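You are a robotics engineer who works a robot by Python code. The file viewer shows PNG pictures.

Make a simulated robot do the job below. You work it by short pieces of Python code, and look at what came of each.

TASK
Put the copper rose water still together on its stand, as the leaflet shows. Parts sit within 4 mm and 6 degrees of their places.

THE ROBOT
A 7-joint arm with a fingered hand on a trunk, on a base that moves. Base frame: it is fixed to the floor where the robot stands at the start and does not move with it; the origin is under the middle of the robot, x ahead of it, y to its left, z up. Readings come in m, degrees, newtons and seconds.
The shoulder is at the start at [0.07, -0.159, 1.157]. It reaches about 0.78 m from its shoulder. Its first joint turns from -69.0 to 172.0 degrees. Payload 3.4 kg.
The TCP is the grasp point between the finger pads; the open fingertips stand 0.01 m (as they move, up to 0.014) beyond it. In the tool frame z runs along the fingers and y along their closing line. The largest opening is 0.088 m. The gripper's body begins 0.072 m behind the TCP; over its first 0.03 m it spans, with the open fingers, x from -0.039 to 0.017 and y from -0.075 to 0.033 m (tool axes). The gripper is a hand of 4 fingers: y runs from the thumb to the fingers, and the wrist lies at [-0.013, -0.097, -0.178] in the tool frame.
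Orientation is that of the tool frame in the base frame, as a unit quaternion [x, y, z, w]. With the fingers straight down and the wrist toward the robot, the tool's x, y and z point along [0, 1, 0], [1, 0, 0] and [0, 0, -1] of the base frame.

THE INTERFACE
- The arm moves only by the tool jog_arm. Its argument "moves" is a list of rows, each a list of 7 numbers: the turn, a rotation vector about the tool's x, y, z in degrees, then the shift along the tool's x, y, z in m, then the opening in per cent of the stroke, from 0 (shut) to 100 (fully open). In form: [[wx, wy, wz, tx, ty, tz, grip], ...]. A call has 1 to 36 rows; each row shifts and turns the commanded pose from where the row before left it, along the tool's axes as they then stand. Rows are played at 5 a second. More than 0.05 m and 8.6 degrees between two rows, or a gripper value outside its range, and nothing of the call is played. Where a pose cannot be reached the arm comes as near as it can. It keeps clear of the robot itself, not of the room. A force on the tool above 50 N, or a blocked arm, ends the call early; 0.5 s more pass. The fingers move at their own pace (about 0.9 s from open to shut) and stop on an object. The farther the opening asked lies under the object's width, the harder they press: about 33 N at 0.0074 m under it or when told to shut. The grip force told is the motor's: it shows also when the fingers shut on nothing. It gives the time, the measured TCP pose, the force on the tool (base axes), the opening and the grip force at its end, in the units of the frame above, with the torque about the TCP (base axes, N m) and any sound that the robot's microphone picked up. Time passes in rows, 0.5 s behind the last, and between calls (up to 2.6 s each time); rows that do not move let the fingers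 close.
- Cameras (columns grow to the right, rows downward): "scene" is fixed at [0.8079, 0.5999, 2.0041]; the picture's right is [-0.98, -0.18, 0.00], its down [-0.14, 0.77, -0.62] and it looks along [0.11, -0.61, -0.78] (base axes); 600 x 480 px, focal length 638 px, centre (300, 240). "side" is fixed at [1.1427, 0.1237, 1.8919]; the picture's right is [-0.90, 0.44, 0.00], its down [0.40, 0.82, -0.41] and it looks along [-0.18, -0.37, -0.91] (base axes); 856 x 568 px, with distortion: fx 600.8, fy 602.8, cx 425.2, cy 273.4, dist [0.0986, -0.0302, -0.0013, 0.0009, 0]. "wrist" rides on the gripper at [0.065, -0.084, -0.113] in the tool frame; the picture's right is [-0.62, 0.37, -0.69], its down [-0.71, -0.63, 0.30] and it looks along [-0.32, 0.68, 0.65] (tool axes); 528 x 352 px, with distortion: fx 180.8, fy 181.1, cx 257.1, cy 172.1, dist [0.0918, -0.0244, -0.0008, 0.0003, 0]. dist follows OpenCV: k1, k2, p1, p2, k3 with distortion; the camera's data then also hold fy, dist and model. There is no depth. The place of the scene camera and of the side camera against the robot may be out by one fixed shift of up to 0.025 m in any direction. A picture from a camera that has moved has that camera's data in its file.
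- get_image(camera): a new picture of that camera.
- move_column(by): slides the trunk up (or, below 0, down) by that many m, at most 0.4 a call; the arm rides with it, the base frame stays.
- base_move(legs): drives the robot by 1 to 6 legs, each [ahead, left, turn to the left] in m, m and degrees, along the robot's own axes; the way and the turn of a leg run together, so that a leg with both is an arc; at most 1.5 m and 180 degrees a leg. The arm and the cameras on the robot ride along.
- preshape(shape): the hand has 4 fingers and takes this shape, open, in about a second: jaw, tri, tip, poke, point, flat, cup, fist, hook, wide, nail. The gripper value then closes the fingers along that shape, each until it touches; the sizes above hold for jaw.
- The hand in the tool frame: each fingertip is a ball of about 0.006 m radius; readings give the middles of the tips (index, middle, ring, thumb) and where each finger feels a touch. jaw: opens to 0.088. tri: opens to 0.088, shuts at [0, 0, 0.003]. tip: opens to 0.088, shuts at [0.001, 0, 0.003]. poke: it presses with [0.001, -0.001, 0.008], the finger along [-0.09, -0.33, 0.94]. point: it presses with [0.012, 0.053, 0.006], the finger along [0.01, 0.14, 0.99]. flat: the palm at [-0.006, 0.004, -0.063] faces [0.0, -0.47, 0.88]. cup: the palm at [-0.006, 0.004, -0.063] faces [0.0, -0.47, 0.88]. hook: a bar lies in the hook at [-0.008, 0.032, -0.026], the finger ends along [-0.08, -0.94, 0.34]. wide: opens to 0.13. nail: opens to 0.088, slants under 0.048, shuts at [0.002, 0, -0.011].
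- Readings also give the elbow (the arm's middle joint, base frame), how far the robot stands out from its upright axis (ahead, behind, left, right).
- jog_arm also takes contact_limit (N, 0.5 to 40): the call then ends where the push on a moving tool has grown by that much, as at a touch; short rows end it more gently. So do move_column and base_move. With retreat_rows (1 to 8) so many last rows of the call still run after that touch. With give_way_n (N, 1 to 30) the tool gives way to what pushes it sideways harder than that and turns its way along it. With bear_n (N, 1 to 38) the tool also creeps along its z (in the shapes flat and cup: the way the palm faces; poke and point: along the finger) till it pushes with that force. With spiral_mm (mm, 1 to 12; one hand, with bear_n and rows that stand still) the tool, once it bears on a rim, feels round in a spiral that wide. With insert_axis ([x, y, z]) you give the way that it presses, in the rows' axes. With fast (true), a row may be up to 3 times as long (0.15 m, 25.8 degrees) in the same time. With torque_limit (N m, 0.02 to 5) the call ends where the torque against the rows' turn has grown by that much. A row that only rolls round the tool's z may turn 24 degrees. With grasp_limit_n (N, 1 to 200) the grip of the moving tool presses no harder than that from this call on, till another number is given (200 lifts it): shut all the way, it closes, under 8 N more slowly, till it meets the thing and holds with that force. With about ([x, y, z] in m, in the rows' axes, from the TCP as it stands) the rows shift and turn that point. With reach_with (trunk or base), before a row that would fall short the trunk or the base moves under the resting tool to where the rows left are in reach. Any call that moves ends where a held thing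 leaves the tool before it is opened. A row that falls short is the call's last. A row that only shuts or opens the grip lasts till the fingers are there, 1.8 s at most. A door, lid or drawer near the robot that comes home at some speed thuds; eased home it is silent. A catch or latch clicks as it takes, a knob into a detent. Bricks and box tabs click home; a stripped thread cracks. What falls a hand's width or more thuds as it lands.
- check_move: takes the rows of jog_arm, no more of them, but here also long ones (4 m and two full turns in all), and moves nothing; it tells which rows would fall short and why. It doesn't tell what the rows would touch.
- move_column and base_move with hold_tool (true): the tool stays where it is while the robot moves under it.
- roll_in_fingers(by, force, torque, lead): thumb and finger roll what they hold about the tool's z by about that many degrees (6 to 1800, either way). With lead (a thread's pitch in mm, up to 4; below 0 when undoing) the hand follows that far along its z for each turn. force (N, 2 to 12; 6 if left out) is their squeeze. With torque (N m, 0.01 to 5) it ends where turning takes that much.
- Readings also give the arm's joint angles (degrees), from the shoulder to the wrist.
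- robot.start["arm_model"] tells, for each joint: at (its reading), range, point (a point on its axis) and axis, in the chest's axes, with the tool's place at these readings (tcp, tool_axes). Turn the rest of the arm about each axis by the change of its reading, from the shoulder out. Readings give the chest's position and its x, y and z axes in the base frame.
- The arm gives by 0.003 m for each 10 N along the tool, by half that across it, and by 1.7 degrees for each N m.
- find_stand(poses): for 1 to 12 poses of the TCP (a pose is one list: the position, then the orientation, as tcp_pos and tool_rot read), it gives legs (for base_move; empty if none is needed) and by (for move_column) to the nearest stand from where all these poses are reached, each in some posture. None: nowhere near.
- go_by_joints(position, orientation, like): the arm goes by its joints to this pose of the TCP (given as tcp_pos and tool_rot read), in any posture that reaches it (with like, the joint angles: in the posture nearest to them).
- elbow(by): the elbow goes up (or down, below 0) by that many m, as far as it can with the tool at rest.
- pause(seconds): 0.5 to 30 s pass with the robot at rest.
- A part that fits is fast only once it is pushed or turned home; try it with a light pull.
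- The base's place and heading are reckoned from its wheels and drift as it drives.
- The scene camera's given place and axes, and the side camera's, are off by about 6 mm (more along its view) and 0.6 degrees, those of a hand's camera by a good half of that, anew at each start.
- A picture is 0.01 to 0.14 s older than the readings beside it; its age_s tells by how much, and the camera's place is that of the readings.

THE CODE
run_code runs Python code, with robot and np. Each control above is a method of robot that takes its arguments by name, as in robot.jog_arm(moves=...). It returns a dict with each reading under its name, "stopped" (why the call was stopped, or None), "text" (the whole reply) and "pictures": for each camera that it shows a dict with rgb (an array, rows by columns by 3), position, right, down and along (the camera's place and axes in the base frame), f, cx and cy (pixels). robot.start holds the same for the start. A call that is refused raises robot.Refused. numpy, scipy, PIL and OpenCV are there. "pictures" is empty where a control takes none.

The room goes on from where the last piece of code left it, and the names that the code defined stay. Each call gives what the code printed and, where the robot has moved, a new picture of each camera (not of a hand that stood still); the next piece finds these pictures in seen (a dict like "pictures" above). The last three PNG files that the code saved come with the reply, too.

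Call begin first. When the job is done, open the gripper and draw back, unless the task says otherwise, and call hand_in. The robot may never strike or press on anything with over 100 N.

Request:
begin()

```text
The code runs in /workdir/runs/start0.
t: 0.0
tcp_pos: [0.3779, -0.4769, 1.0155]
tool_rot: [0.707, 0.707, 0.001, -0.001]
force: [-0.5, 0.6, -0.4]
ft_torque: [0.02, -0.01, 0.04]
opening: 0.0875
grasp_force: 0.2
shape: jaw
fingertips: [[0.0043, 0.0487, 0.0021], [-0.0094, 0.0504, 0.0031], [-0.0231, 0.0503, -0.0005], [-0.0004, -0.0493, 0.0012]]
joint angles: [162.9, 25.5, -53.1, 105.4, 56.5, -36.5, -102.0]
elbow: [0.1578, -0.2998, 1.3858]
trunk travel left (down, up): [-0.78, 0.06]
robot x, y, heading: [0.0029, -0.0027, -0.2]
stands out: [0.442, 0.225, 0.224, 0.538]
chest position: [0.0002, -0.0011, 1.156]
chest axes: [[1.0, 0.0, -0.0001], [0.0, 1.0, 0.0017], [0.0001, -0.0017, 1.0]]
at 0 s; pictures: scene, wrist, side
```

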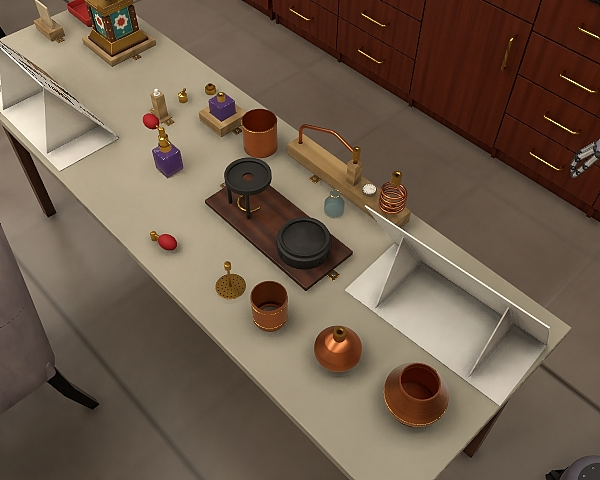

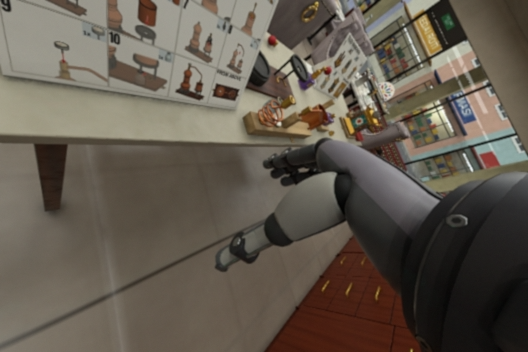

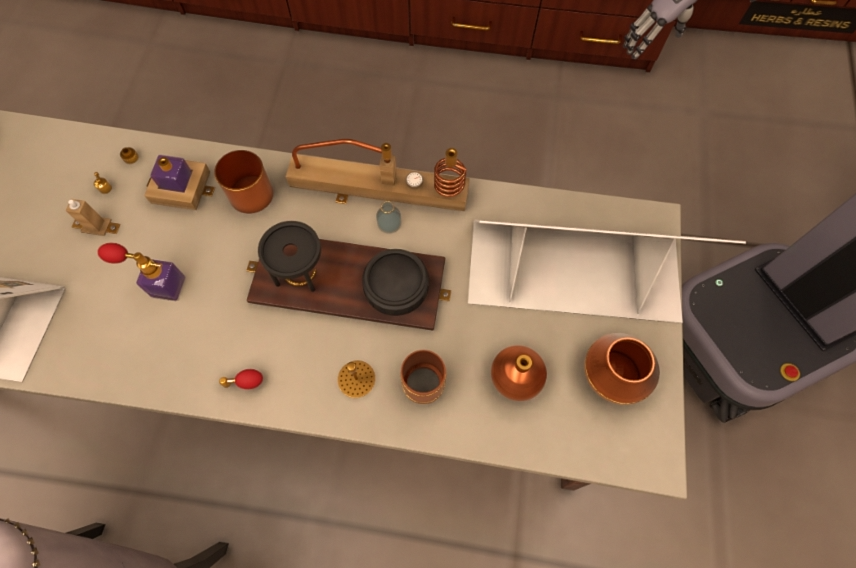

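```python
import numpy as np, cv2, os
from PIL import Image
s=robot.start
for k,v in s.items():
    if k!='pictures': print(k, v)
for k,p in s['pictures'].items():
    print(k,{a:b for a,b in p.items() if a!='rgb'}, p['rgb'].shape)
print(os.getcwd(), os.listdir('.'))
def up(img,box,sc,name):
    x0,y0,x1,y1=box
    im=Image.fromarray(img[y0:y1,x0:x1]).resize((int((x1-x0)*sc),int((y1-y0)*sc)),Image.LANCZOS)
    im.save(name)
up(s['pictures']['wrist']['rgb'],(0,0,400,180),3.5,'a.png')
up(s['pictures']['side']['rgb'],(190,110,700,430),3,'b.png')
up(s['pictures']['scene']['rgb'],(180,90,480,440),3.5,'c.png')
```

```text
stopped None
text t: 0.0
tcp_pos: [0.3779, -0.4769, 1.0155]
tool_rot: [0.707, 0.707, 0.001, -0.001]
force: [-0.5, 0.6, -0.4]
ft_torque: [0.02, -0.01, 0.04]
opening: 0.0875
grasp_force: 0.2
shape: jaw
fingertips: [[0.0043, 0.0487, 0.0021], [-0.0094, 0.0504, 0.0031], [-0.0231, 0.0503, -0.0005], [-0.0004, -0.0493, 0.0012]]
joint angles: [162.9, 25.5, -53.1, 105.4, 56.5, -36.5, -102.0]
elbow: [0.1578, -0.2998, 1.3858]
trunk travel left (down, up): [-0.78, 0.06]
robot x, y, heading: [0.0029, -0.0027, -0.2]
stands out: [0.442, 0.225, 0.224, 0.538]
chest position: [0.0002, -0.0011, 1.156]
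chest axes: [[1.0, 0.0, -0.0001], [0.0, 1.0, 0.0017], [0.0001, -0.0017, 1.0]]
t 0.0
tcp_pos [0.3779, -0.4769, 1.0155]
tool_rot [0.707, 0.707, 0.001, -0.001]
force [-0.5, 0.6, -0.4]
ft_torque [0.02, -0.01, 0.04]
opening 0.0875
grasp_force 0.2
shape jaw
fingertips [[0.0043, 0.0487, 0.0021], [-0.0094, 0.0504, 0.0031], [-0.0231, 0.0503, -0.0005], [-0.0004, -0.0493, 0.0012]]
joint angles [162.9, 25.5, -53.1, 105.4, 56.5, -36.5, -102.0]
elbow [0.1578, -0.2998, 1.3858]
trunk travel left (down, up) [-0.78, 0.06]
robot x, y, heading [0.0029, -0.0027, -0.2]
stands out [0.442, 0.225, 0.224, 0.538]
chest position [0.0002, -0.0011, 1.156]
chest axes [[1.0, 0.0, -0.0001], [0.0, 1.0, 0.0017], [0.0001, -0.0017, 1.0]]
arm_model {'at': [162.93, 25.54, -53.12, 105.38, 56.48, -36.45, -101.97], 'range': [[-66.0, 170.0], [-23.0, 147.0], [-147.0, 147.0], [2.0, 144.0], [-164.0, 164.0], [-115.0, 115.0], [-172.0, 172.0]], 'point': [[0.0698, -0.0902, 0.0004], [0.0698, -0.1568, 0.0005], [0.092, -0.1929, 0.073], [0.1574, -0.2977, 0.2276], [0.2043, -0.3695, 0.1807], [0.2809, -0.4853, 0.0385], [0.314, -0.4854, -0.0054]], 'axis': [[0.0, -1.0, 0.0017], [0.956, -0.0005, -0.2933], [0.2647, -0.4296, 0.8633], [0.8406, 0.5415, 0.0118], [0.3855, -0.5828, -0.7153], [-0.7814, 0.2061, -0.589], [0.6016, -0.0017, -0.7988]], 'slides': [False, False, False, False, False, False, False], 'tcp': [0.3778, -0.4731, -0.1394], 'tool_axes': [[0.0, 1.0, -0.0022], [1.0, 0.0, -0.0002], [-0.0002, -0.0022, -1.0]]}
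scene {'position': array([0.8079, 0.5999, 2.0041]), 'right': array([-0.9832, -0.1825,  0.    ]), 'down': array([-0.143 ,  0.7704, -0.6213]), 'along': array([ 0.1134, -0.6109, -0.7835]), 'f': 638.4, 'cx': 300.0, 'cy': 240.0, 'age_s': 0.037} (480, 600, 3)
wrist {'position': array([ 0.2932, -0.4107,  1.1279]), 'right': array([ 0.3699, -0.6206,  0.6915]), 'down': array([-0.6288, -0.7151, -0.3054]), 'along': array([ 0.684 , -0.3218, -0.6547]), 'f': 180.8, 'cx': 257.1, 'cy': 172.1, 'fy': 181.1, 'dist': array([ 0.0918, -0.0244, -0.0008,  0.0003,  0.    ]), 'model': 'radial', 'age_s': 0.047} (352, 528, 3)
side {'position': array([1.1427, 0.1237, 1.8919]), 'right': array([-0.8964,  0.4432,  0.    ]), 'down': array([ 0.4038,  0.8168, -0.4121]), 'along': array([-0.1826, -0.3695, -0.9111]), 'f': 600.8, 'cx': 425.2, 'cy': 273.4, 'fy': 602.8, 'dist': array([ 0.0986, -0.0302, -0.0013,  0.0009,  0.    ]), 'model': 'radial', 'age_s': 0.05} (568, 856, 3)
/workdir/runs/start0 ['now.json', '.link', '.new', '.mark', '.shown', 'printed.txt', 'pics']
at 0 s; pictures: a.png, b.png, c.png
```

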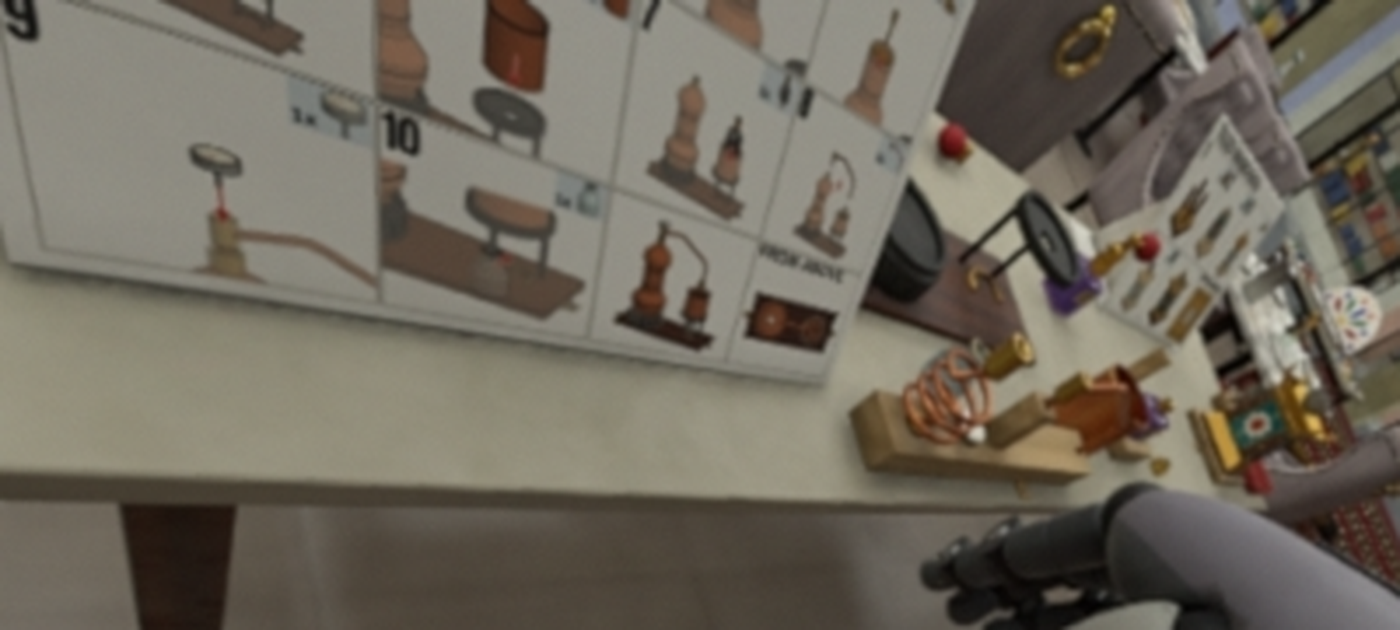

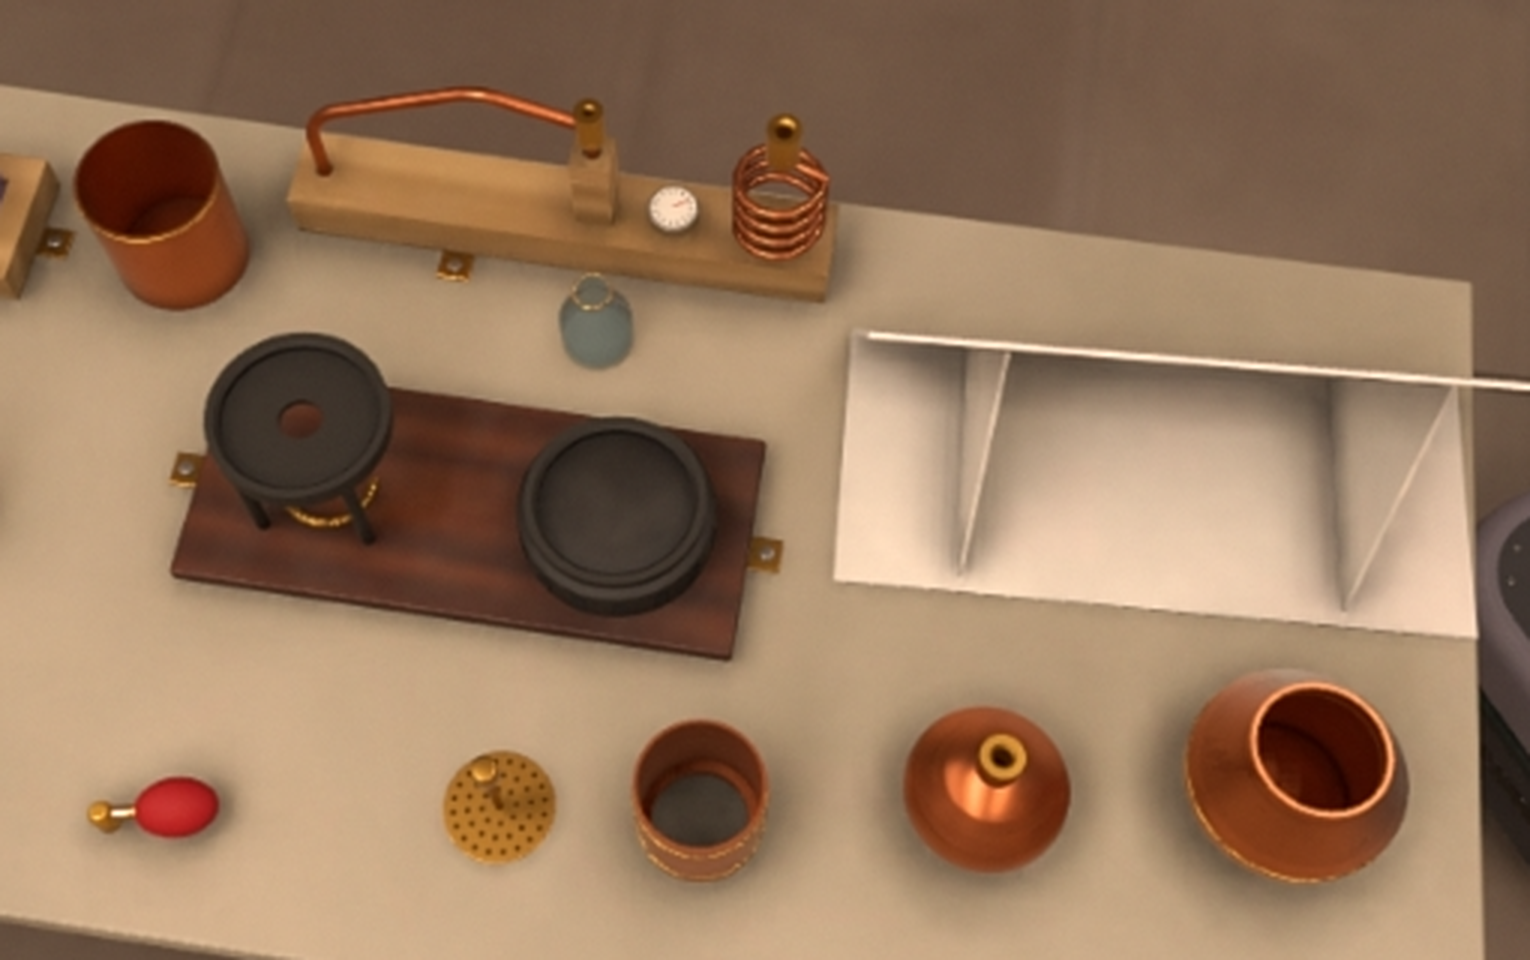

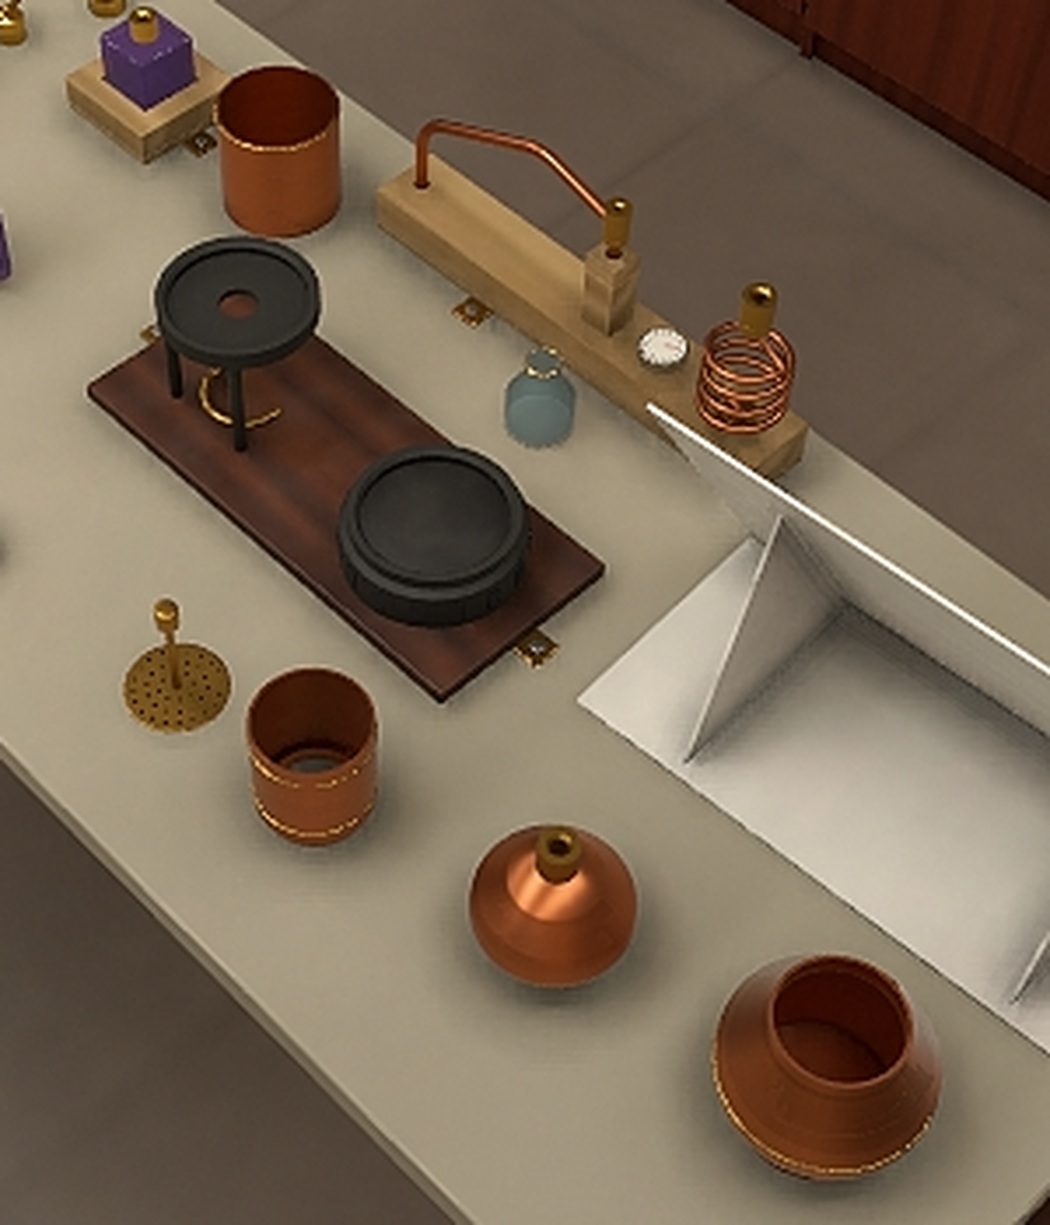

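```python
from scipy.spatial.transform import Rotation as Rot
from scipy.optimize import least_squares
np.set_printoptions(precision=4,suppress=True,linewidth=160)
def Kd(p):
    K=np.array([[p['f'],0,p['cx']],[0,p.get('fy',p['f']),p['cy']],[0,0,1.]])
    d=np.array(p.get('dist',np.zeros(5)),float)
    return K,d
def Rc(p):
    M=np.array([p['right'],p['down'],p['along']],float).T
    U,S,Vt=np.linalg.svd(M); return U@Vt
def ray(p,uv):
    K,d=Kd(p)
    n=cv2.undistortPointsIter(np.array([[uv]],float),K,d,None,None,(cv2.TERM_CRITERIA_COUNT|cv2.TERM_CRITERIA_EPS,100,1e-10))[0,0]
    v=Rc(p)@np.array([n[0],n[1],1.]); return np.array(p['position'],float), v/np.linalg.norm(v)
def proj(p,X):
    K,d=Kd(p); X=np.atleast_2d(X).astype(float)
    Xc=(X-np.array(p['position']))@Rc(p)
    uv,_=cv2.projectPoints(Xc,np.zeros(3),np.zeros(3),K,d)
    return uv[:,0,:]
def onz(p,uv,z):
    o,v=ray(p,uv); return o+v*(z-o[2])/v[2]
def tri(obs):
    A=np.zeros((3,3));b=np.zeros(3);rs=[ray(p,uv) for p,uv in obs]
    for o,v in rs:
        M=np.eye(3)-np.outer(v,v);A+=M;b+=M@o
    X=np.linalg.solve(A,b)
    return X,[np.linalg.norm(np.cross(X-o,v)) for o,v in rs]
S0=s['pictures']['scene'];D0=s['pictures']['side'];W0=s['pictures']['wrist']
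def cs(u,v): return (180+(u+.5)/3.5-.5,90+(v+.5)/3.5-.5)
def cd(u,v): return (190+(u+.5)/3-.5,110+(v+.5)/3-.5)
pairs={'board c1':(cs(88,388),cd(172,574)),'board c2':(cs(442,694),cd(731,656)),'board c3':(cs(604,566),cd(765,441)),
'screw r':(cs(536,648),cd(766,553)),'screw rack':(cs(472,310),cd(455,265)),'screw purple':(cs(202,141),cd(55,242)),
'tripod hole':(cs(237,303),cd(299,418)),'burner':(cs(435,515),cd(617,505)),'sieve knob':(cs(166,609),cd(484,768)),'sieve c':(cs(177,686),cd(499,806)),
'col top':(cs(312,720),cd(701,778)),'helm top':(cs(559,846),cd(1002,757)),'pot top':(cs(841,1018),cd(1322,748)),
'bucket top':(cs(278,108),cd(148,181)),'pipe top':(cs(619,206),cd(589,109)),'pipe foot':(cs(422,184),cd(324,171)),'therm':(cs(663,346),cd(673,208)),
'coil top':(cs(760,293),cd(785,128)),'bottle top':(cs(543,362),cd(592,291)),'leaf top':(cs(649,406),cd(868,335)),'leaf base':(cs(579,700),cd(835,580)),
'leaf top2':((549,326),(746,242)),'table c':((571,328),(681,204))}
for k,(a,b) in pairs.items():
    X,e=tri([(S0,a),(D0,b)]);print(k,X,np.round(e,4))
```

```text
board c1 [ 1.2571 -0.4376  0.7734] [0.0071 0.0071]
board c2 [ 0.9511 -0.2227  0.7669] [0.0053 0.0053]
board c3 [ 0.8586 -0.3552  0.7592] [0.0044 0.0044]
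screw r [ 0.8952 -0.2817  0.7531] [0.0042 0.0042]
screw rack [ 0.994  -0.59    0.7491] [0.0065 0.0065]
screw purple [ 1.2462 -0.7322  0.7551] [0.0085 0.0085]
tripod hole [ 1.1416 -0.4574  0.8647] [0.006 0.006]
burner [ 0.9778 -0.3369  0.8099] [0.0065 0.0065]
sieve knob [ 1.1272 -0.1999  0.85  ] [0.0052 0.0052]
sieve c [ 1.1275 -0.1996  0.7633] [0.0052 0.0052]
col top [ 1.0161 -0.1367  0.8477] [0.0033 0.0033]
helm top [ 0.8532 -0.0673  0.8616] [0.0041 0.0041]
pot top [0.6821 0.0089 0.8557] [0.0032 0.0032]
bucket top [ 1.1666 -0.6869  0.8417] [0.0081 0.0081]
pipe top [ 0.886  -0.5689  0.8975] [0.0056 0.0056]
pipe foot [ 1.0518 -0.6843  0.7838] [0.0077 0.0077]
therm [ 0.8421 -0.5345  0.7969] [0.0057 0.0057]
coil top [ 0.7797 -0.4907  0.908 ] [0.0053 0.0053]
bottle top [ 0.9254 -0.4906  0.8102] [0.0057 0.0057]
leaf top [ 0.839  -0.2831  1.0111] [0.0053 0.0053]
leaf base [ 0.8611 -0.2444  0.7522] [0.0052 0.0052]
leaf top2 [ 0.4811 -0.0556  1.0165] [0.0033 0.0033]
table c [ 0.3382 -0.2456  0.7399] [0.0014 0.0014]
at 0 s; pictures: none, as the robot has not moved
```

```python
for n,uv,z in [('tab c1',(681,204),.75),('tab c2',(685,497),.75),('edge far',(0,111),.75),('edge near',(0,390),.75),('cab1',(652,69),0),('cab2',(412,42),0),('cab3',(190,13),0),('cab4',(856,58),0),('cab5',(665,55),0),('leg',(570,488),0),('chairleg',(222,548),0),('chairleg2',(98,528),0)]:
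    print('side',n,onz(D0,uv,z))
for n,uv,z in [('tab c1',(571,328),.75),('edge',(130,22),.75),('edge near',(352,479),.75),('edge near2',(0,115),.75),('cab1',(590,218),0),('cab2',(412,105),0),('cab3',(275,22),0),('cab4',(215,0),0),('leg',(470,456),0),('leg2',(50,215),0),('chairleg',(97,406),0)]:
    print('scene',n,onz(S0,uv,z))
print(proj(D0,s['tcp_pos']),proj(S0,s['tcp_pos']))
up(D0['rgb'],(560,0,856,440),3,'a.png')
up(W0['rgb'],(0,0,528,352),2.5,'b.png')
up(S0['rgb'],(0,0,600,480),2.2,'c.png')
```

```text
side tab c1 [ 0.3466 -0.2413  0.75  ]
side tab c2 [0.697  0.2446 0.75  ]
side edge far [ 1.5995 -1.1258  0.75  ]
side edge near [ 1.7243 -0.4759  0.75  ]
side cab1 [-0.436  -1.0396  0.    ]
side cab2 [ 0.3516 -1.5998  0.    ]
side cab3 [ 1.1154 -2.1334  0.    ]
side cab4 [-1.144  -0.7213  0.    ]
side cab5 [-0.5208 -1.0751 -0.    ]
side leg [0.6883 0.163  0.    ]
side chairleg [ 1.6488 -0.1402  0.    ]
side chairleg2 [ 1.9383 -0.348   0.    ]
scene tab c1 [ 0.3409 -0.2401  0.75  ]
scene edge [ 1.7386 -1.2117  0.75  ]
scene edge near [0.7829 0.1836 0.75  ]
scene edge near2 [ 1.9512 -0.6809  0.75  ]
scene cab1 [-0.0554 -1.2943  0.    ]
scene cab2 [ 0.7192 -1.8764  0.    ]
scene cab3 [ 1.512  -2.4405  0.    ]
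scene cab4 [ 1.8941 -2.5931  0.    ]
scene leg [ 0.411  -0.2044  0.    ]
scene leg2 [ 2.1384 -0.9037  0.    ]
scene chairleg [ 1.6325 -0.1477  0.    ]
[[648.2971  39.4992]] [[585.7338 169.032 ]]
at 0 s; pictures: a.png, b.png, c.png
```

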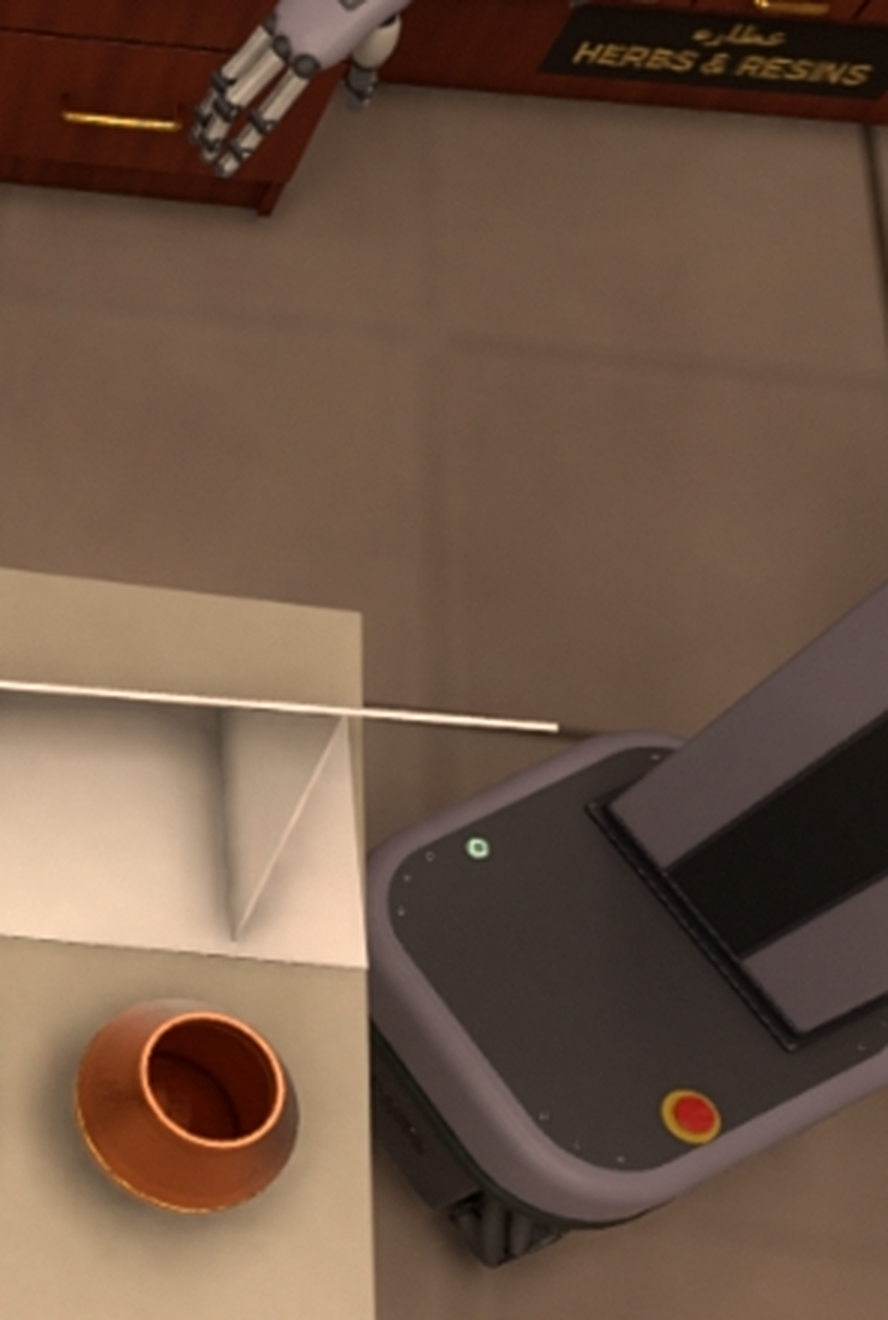

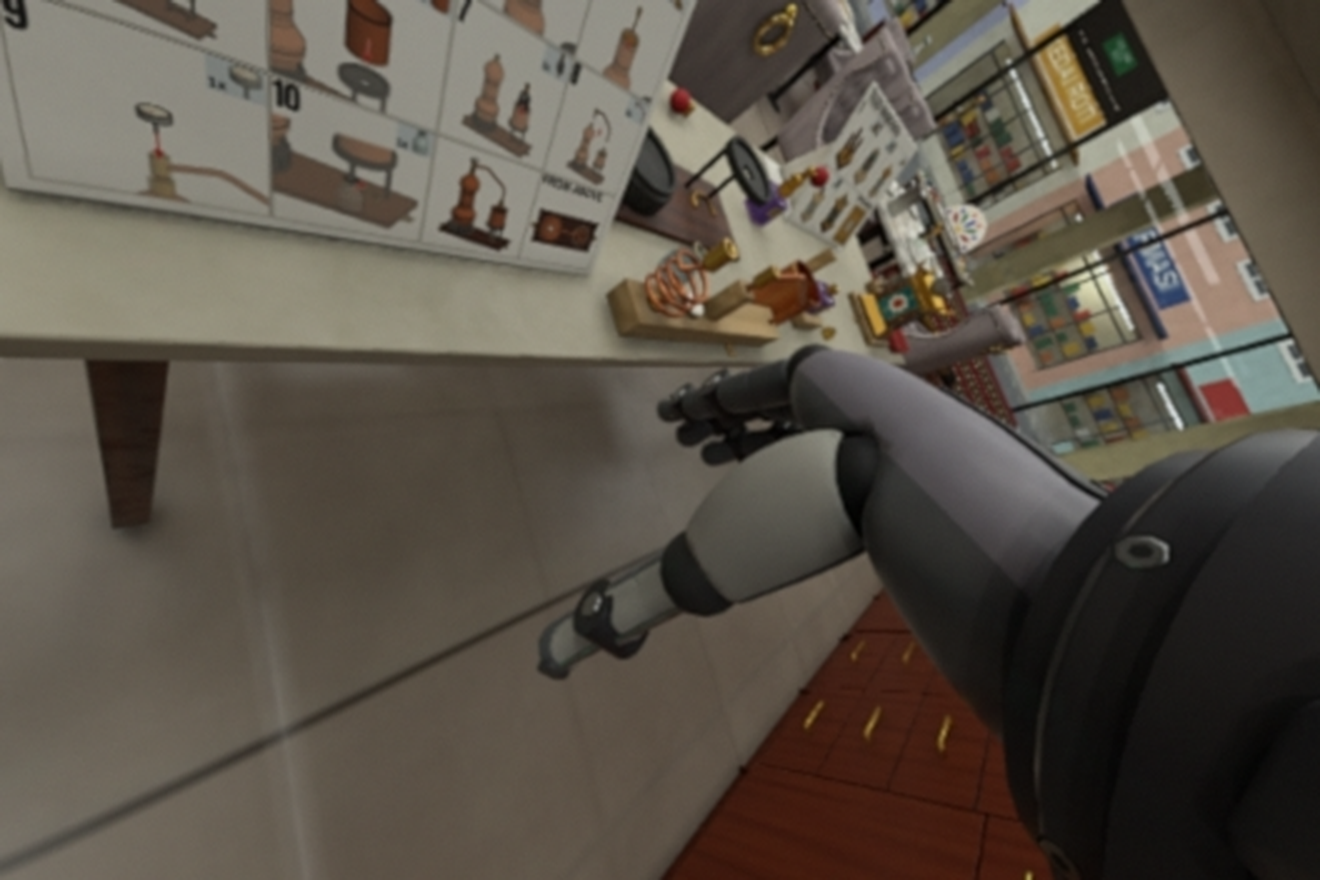

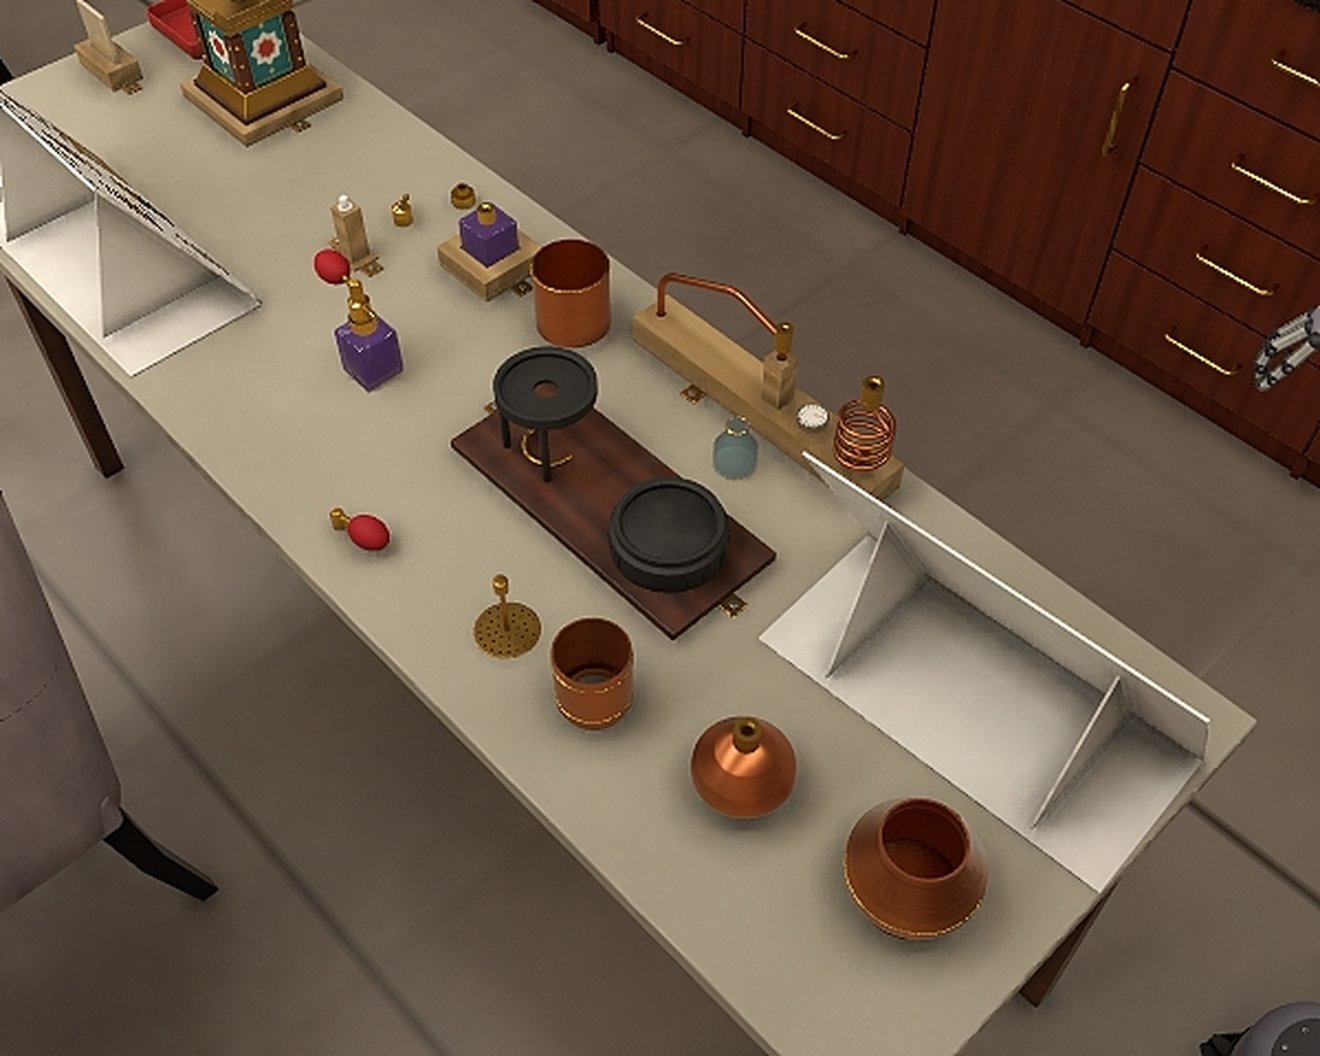

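```python
import time, pickle
TO=np.array([0.343,-0.241,0]); ang=np.radians(-35.1)
U=np.array([np.cos(ang),np.sin(ang),0]);V=np.array([-np.sin(ang),np.cos(ang),0]);Z=np.array([0,0,1.])
def T2B(u,v,z): return TO+u*U+v*V+z*Z
def B2T(p): p=np.array(p)-TO; return np.array([p@U,p@V,p[2]])
last=dict(s); GR=[100.]
def upd(r):
    global last
    if 'tcp_pos' in r: last=r
    return r
def P(): return np.array(last['tcp_pos'],float)
def RR(): return Rot.from_quat(last['tool_rot']).as_matrix()
def brief(r=None):
    r=r or last
    print('stop:',r.get('stopped'),'| pos',r['tcp_pos'],'T',B2T(r['tcp_pos']),'q',r['tool_rot'],'F',r['force'],'M',r['ft_torque'],'open',r['opening'],'gf',r['grasp_force'],'\n   J',r['joint angles'],'elb',r['elbow'],{k:v for k,v in r.items() if k in('sound','heard','touch','trunk travel left (down, up)')})
def rows_to(p0,R0,p1,R1,g,step=0.03,astep=6):
    rv=Rot.from_matrix(R0.T@R1).as_rotvec(); d=p1-p0
    n=int(max(1,np.ceil(np.linalg.norm(d)/step),np.ceil(np.degrees(np.linalg.norm(rv))/astep)))
    rows=[];R=R0.copy();dR=Rot.from_rotvec(rv/n).as_matrix()
    for i in range(n):
        rows.append([*np.degrees(rv/n),*(R.T@d/n),g]);R=R@dR
    return [[float(x) for x in r] for r in rows]
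def Rdown(h,pitch=0,roll=0):
    # tool y heading h (deg, base frame); pitch>0 tips the fingers forward (toward +y heading)
    h=np.radians(h);y=np.array([np.cos(h),np.sin(h),0]);z=np.array([0,0,-1.]);x=np.cross(y,z)
    return np.array([x,y,z]).T@Rot.from_euler('x',-pitch,degrees=True).as_matrix()@Rot.from_euler('y',roll,degrees=True).as_matrix()
CAMP=RR().T@(W0['position']-P()); CAMR=RR().T@Rc(W0)
print(CAMP,CAMR.T)
def cam_at(p,R):
    c={k:W0[k] for k in('f','cx','cy','fy','dist')}; M=R@CAMR
    c.update(position=p+R@CAMP,right=M[:,0],down=M[:,1],along=M[:,2]);return c
LEAF=np.array([T2B(0.0,0.09,0.755),T2B(0.43,0.09,0.755),T2B(0.43,0.245,1.013),T2B(0.0,0.245,1.013)])
print(proj(W0,LEAF))
for h,pt,(u,v,z) in [(40,15,(0.17,-0.06,0.92)),(30,20,(0.17,-0.06,0.92)),(50,20,(0.22,-0.04,0.92)),(20,10,(0.2,-0.06,0.92))]:
    R=Rdown(h,pt);p=T2B(u,v,z)
    print(h,pt,proj(cam_at(p,R),LEAF).round().tolist())
    print(robot.check_move(moves=rows_to(P(),RR(),p,R,100))['text'])
```

```text
[ 0.0665 -0.0847 -0.1122] [[-0.6186  0.3699 -0.6932]
 [-0.716  -0.6288  0.3034]
 [-0.3237  0.684   0.6538]]
[[ -47.1864   69.8792]
 [ 228.2457  116.598 ]
 [ 278.4647  -15.1437]
 [5623.3003 8039.435 ]]
40 15 [[69.0, 97.0], [272.0, 228.0], [351.0, 140.0], [225.0, -91.0]]
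every row is in reach
fingertips at the last pose, as now bent (base frame): [[0.481, -0.352, 0.931], [0.491, -0.362, 0.93], [0.499, -0.373, 0.933], [0.411, -0.418, 0.907]]
30 20 [[2.0, 97.0], [257.0, 215.0], [324.0, 123.0], [176.0, -134.0]]
every row is in reach
fingertips at the last pose, as now bent (base frame): [[0.485, -0.359, 0.935], [0.494, -0.371, 0.935], [0.5, -0.383, 0.938], [0.407, -0.41, 0.903]]
50 20 [[39.0, 83.0], [259.0, 254.0], [347.0, 158.0], [218.0, -63.0]]
every row is in reach
fingertips at the last pose, as now bent (base frame): [[0.526, -0.36, 0.935], [0.538, -0.368, 0.935], [0.548, -0.378, 0.938], [0.47, -0.435, 0.903]]
20 10 [[-64.0, 71.0], [256.0, 182.0], [333.0, 73.0], [517.0, 933.0]]
every row is in reach
fingertips at the last pose, as now bent (base frame): [[0.516, -0.383, 0.927], [0.522, -0.395, 0.926], [0.526, -0.409, 0.929], [0.426, -0.421, 0.911]]
at 0 s; pictures: scene, wrist, side
```

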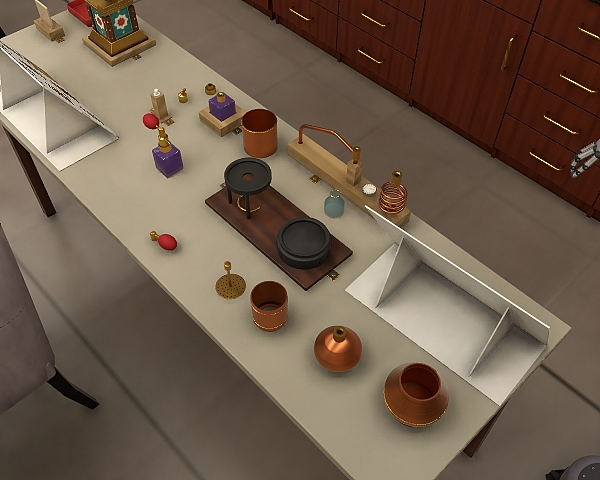

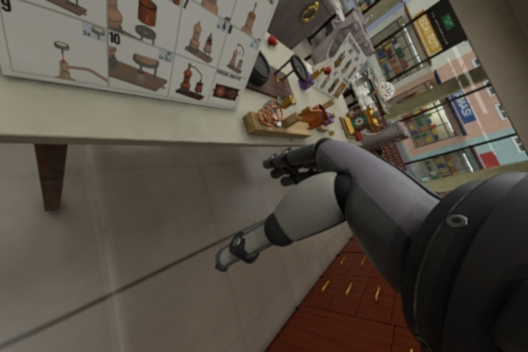

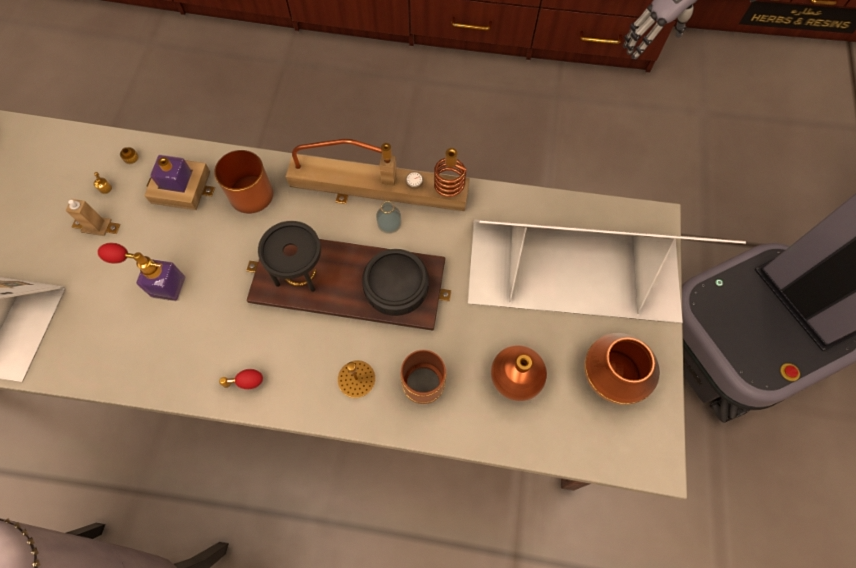

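```python
def jog(rows,**kw):
    r=None
    for i in range(0,len(rows),36):
        r=upd(robot.jog_arm(moves=rows[i:i+36],**kw))
        if r['stopped']: break
    return r
def goto(p,R=None,g=None,step=0.03,astep=6,check=True,**kw):
    R=RR() if R is None else R
    if g is not None: GR[0]=g
    rows=rows_to(P(),RR(),np.array(p,float),R,GR[0],step,astep)
    if check and len(rows)<=36:
        t=robot.check_move(moves=rows)['text']
        if not t.startswith('every row is in reach'):
            print('NOT MOVED:',t);return None
    r=jog(rows,**kw)
    e=np.array(p)-P();ea=np.degrees(Rot.from_matrix(RR().T@R).magnitude())
    print('goto err mm',(e*1000).round(1),'deg %.1f'%ea,'stop',r['stopped'],'F',r['force'])
    return r
def snap(c):
    r=robot.get_image(camera=c); return r['pictures'][c]
R=Rdown(55,20);p=T2B(0.24,0.0,0.95)
print(proj(cam_at(p,R),LEAF).round().tolist())
r=goto(p,R);print(r['text'])
w=snap('wrist');L1=w;up(w['rgb'],(0,0,400,300),3.5,'a.png')
```

```text
[[2.0, 94.0], [242.0, 283.0], [343.0, 179.0], [200.0, -46.0]]
goto err mm [ 0.5 -1.1 -0.9] deg 0.2 stop None F [0.3, 0.8, 0.5]
t: 3.4
tcp_pos: [0.5389, -0.3779, 0.9509]
tool_rot: [0.297, 0.939, 0.166, 0.051]
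force: [0.3, 0.8, 0.5]
ft_torque: [0.0, 0.04, 0.0]
opening: 0.0875
grasp_force: 0.1
shape: jaw
fingertips: [[0.0043, 0.0487, 0.0021], [-0.0094, 0.0504, 0.0031], [-0.0231, 0.0503, -0.0005], [-0.0004, -0.0493, 0.0012]]
joint angles: [119.7, 42.9, -10.5, 57.5, 49.4, -72.2, -121.0]
elbow: [0.262, -0.3529, 1.232]
joints allow a turn about the tool's z of: [220.0, -30.0]
trunk travel left (down, up): [-0.78, 0.06]
robot x, y, heading: [0.0029, -0.0027, -0.2]
stands out: [0.594, 0.225, 0.224, 0.562]
chest position: [0.0005, -0.002, 1.1553]
chest axes: [[1.0, 0.0, -0.0007], [0.0, 1.0, 0.0018], [0.0007, -0.0018, 1.0]]
at 3 s; pictures: scene, wrist, side, a.png
```

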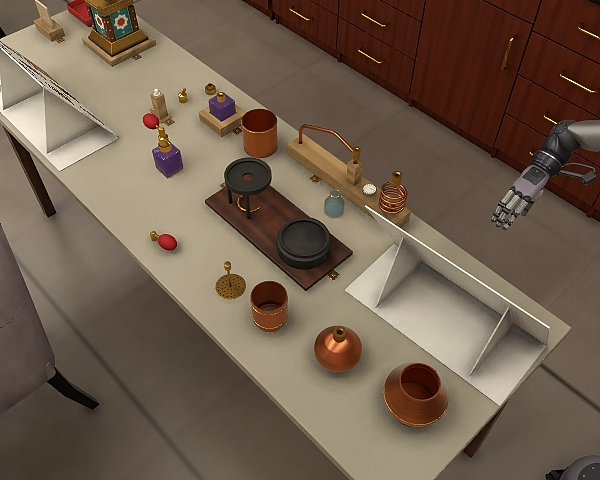

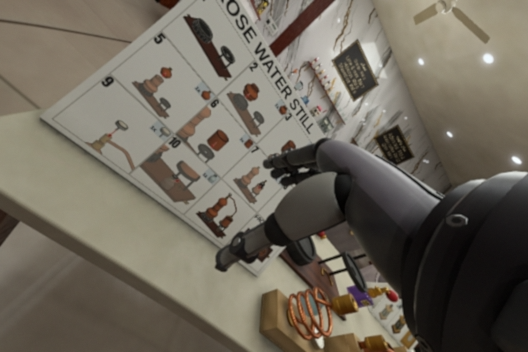

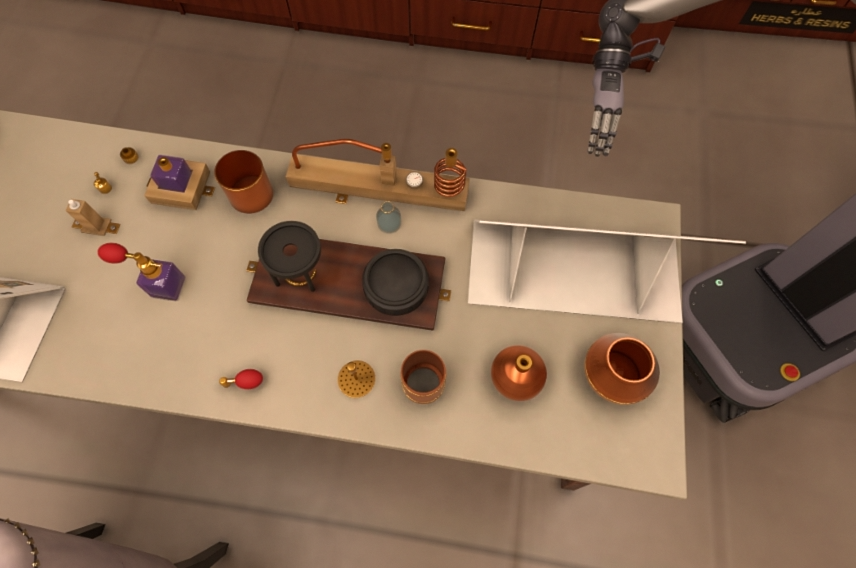

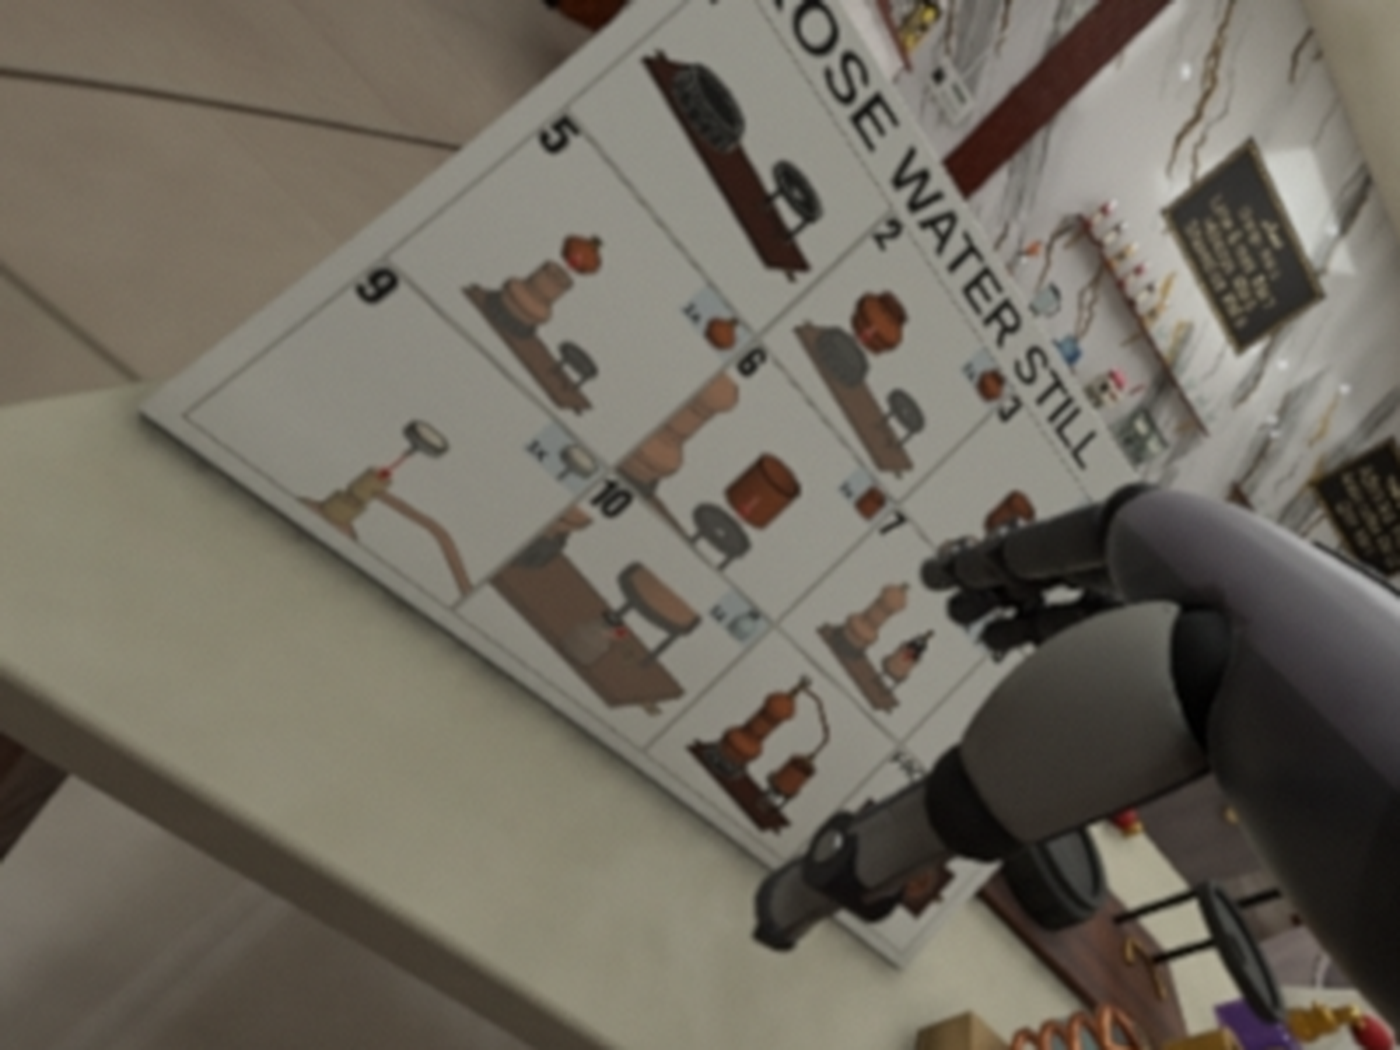

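```python
def rect(p,o,ex,ey,w,h,ppm):
    xs,ys=np.meshgrid(np.arange(int(w*ppm))/ppm,np.arange(int(h*ppm))/ppm)
    X=o+xs[...,None]*ex+ys[...,None]*ey
    K,d=Kd(p);Xc=(X-np.array(p['position']))@Rc(p)
    x=Xc[...,0]/Xc[...,2];y=Xc[...,1]/Xc[...,2];r2=x*x+y*y;f=1+d[0]*r2+d[1]*r2*r2
    xd=x*f+2*d[2]*x*y+d[3]*(r2+2*x*x);yd=y*f+d[2]*(r2+2*y*y)+2*d[3]*x*y
    mx=(K[0,0]*xd+K[0,2]).astype(np.float32);my=(K[1,1]*yd+K[1,2]).astype(np.float32)
    bad=(Xc[...,2]<=0)|(r2>3.3);mx[bad]=-10
    return cv2.remap(p['rgb'],mx,my,cv2.INTER_CUBIC)
print(tri([(W0,(235,109)),(L1,(900/3.5,967/3.5))]),B2T(tri([(W0,(235,109)),(L1,(900/3.5,967/3.5))])[0]))
print(B2T(tri([(W0,(3,75)),(L1,(140/3.5,410/3.5))])[0]))
R=Rdown(25,10);p=T2B(0.40,0.07,0.98)
print(proj(cam_at(p,R),LEAF).round().tolist())
r=goto(p,R)
L2=snap('wrist')
ey=LEAF[0]-LEAF[3];ey/=np.linalg.norm(ey)
Image.fromarray(rect(L2,LEAF[3]-0.02*U-0.02*ey,U,ey,0.48,0.36,3000)).save('a.png')
Image.fromarray(rect(L1,LEAF[3]-0.02*U-0.02*ey,U,ey,0.48,0.36,3000)).save('b.png')
```

```text
(array([ 0.7444, -0.4112,  0.7945]), [np.float64(0.0004011881308315874), np.float64(0.0004011881308316636)]) [0.4263 0.0915 0.7945]
[0.0424 0.0845 0.7716]
[[265627000.0, 19452858.0], [161.0, 242.0], [274.0, 80.0], [-153759.0, -158847.0]]
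NOT MOVED: would fall short: row 4, 5, 6 (row 4: the arm is stretched; short by 0.016 m and 3.0 degrees; no clear posture reaches the last pose from here; it does with the base 0.071 m ahead and -0.071 to the left; with reach_with the robot looks for a place from which the rows are in reach)
fingertips at the last pose, as now bent (base frame): [[0.753, -0.388, 0.987], [0.76, -0.401, 0.986], [0.765, -0.413, 0.989], [0.666, -0.434, 0.971]]
at 3 s; pictures: scene, wrist, side, a.png, b.png
```

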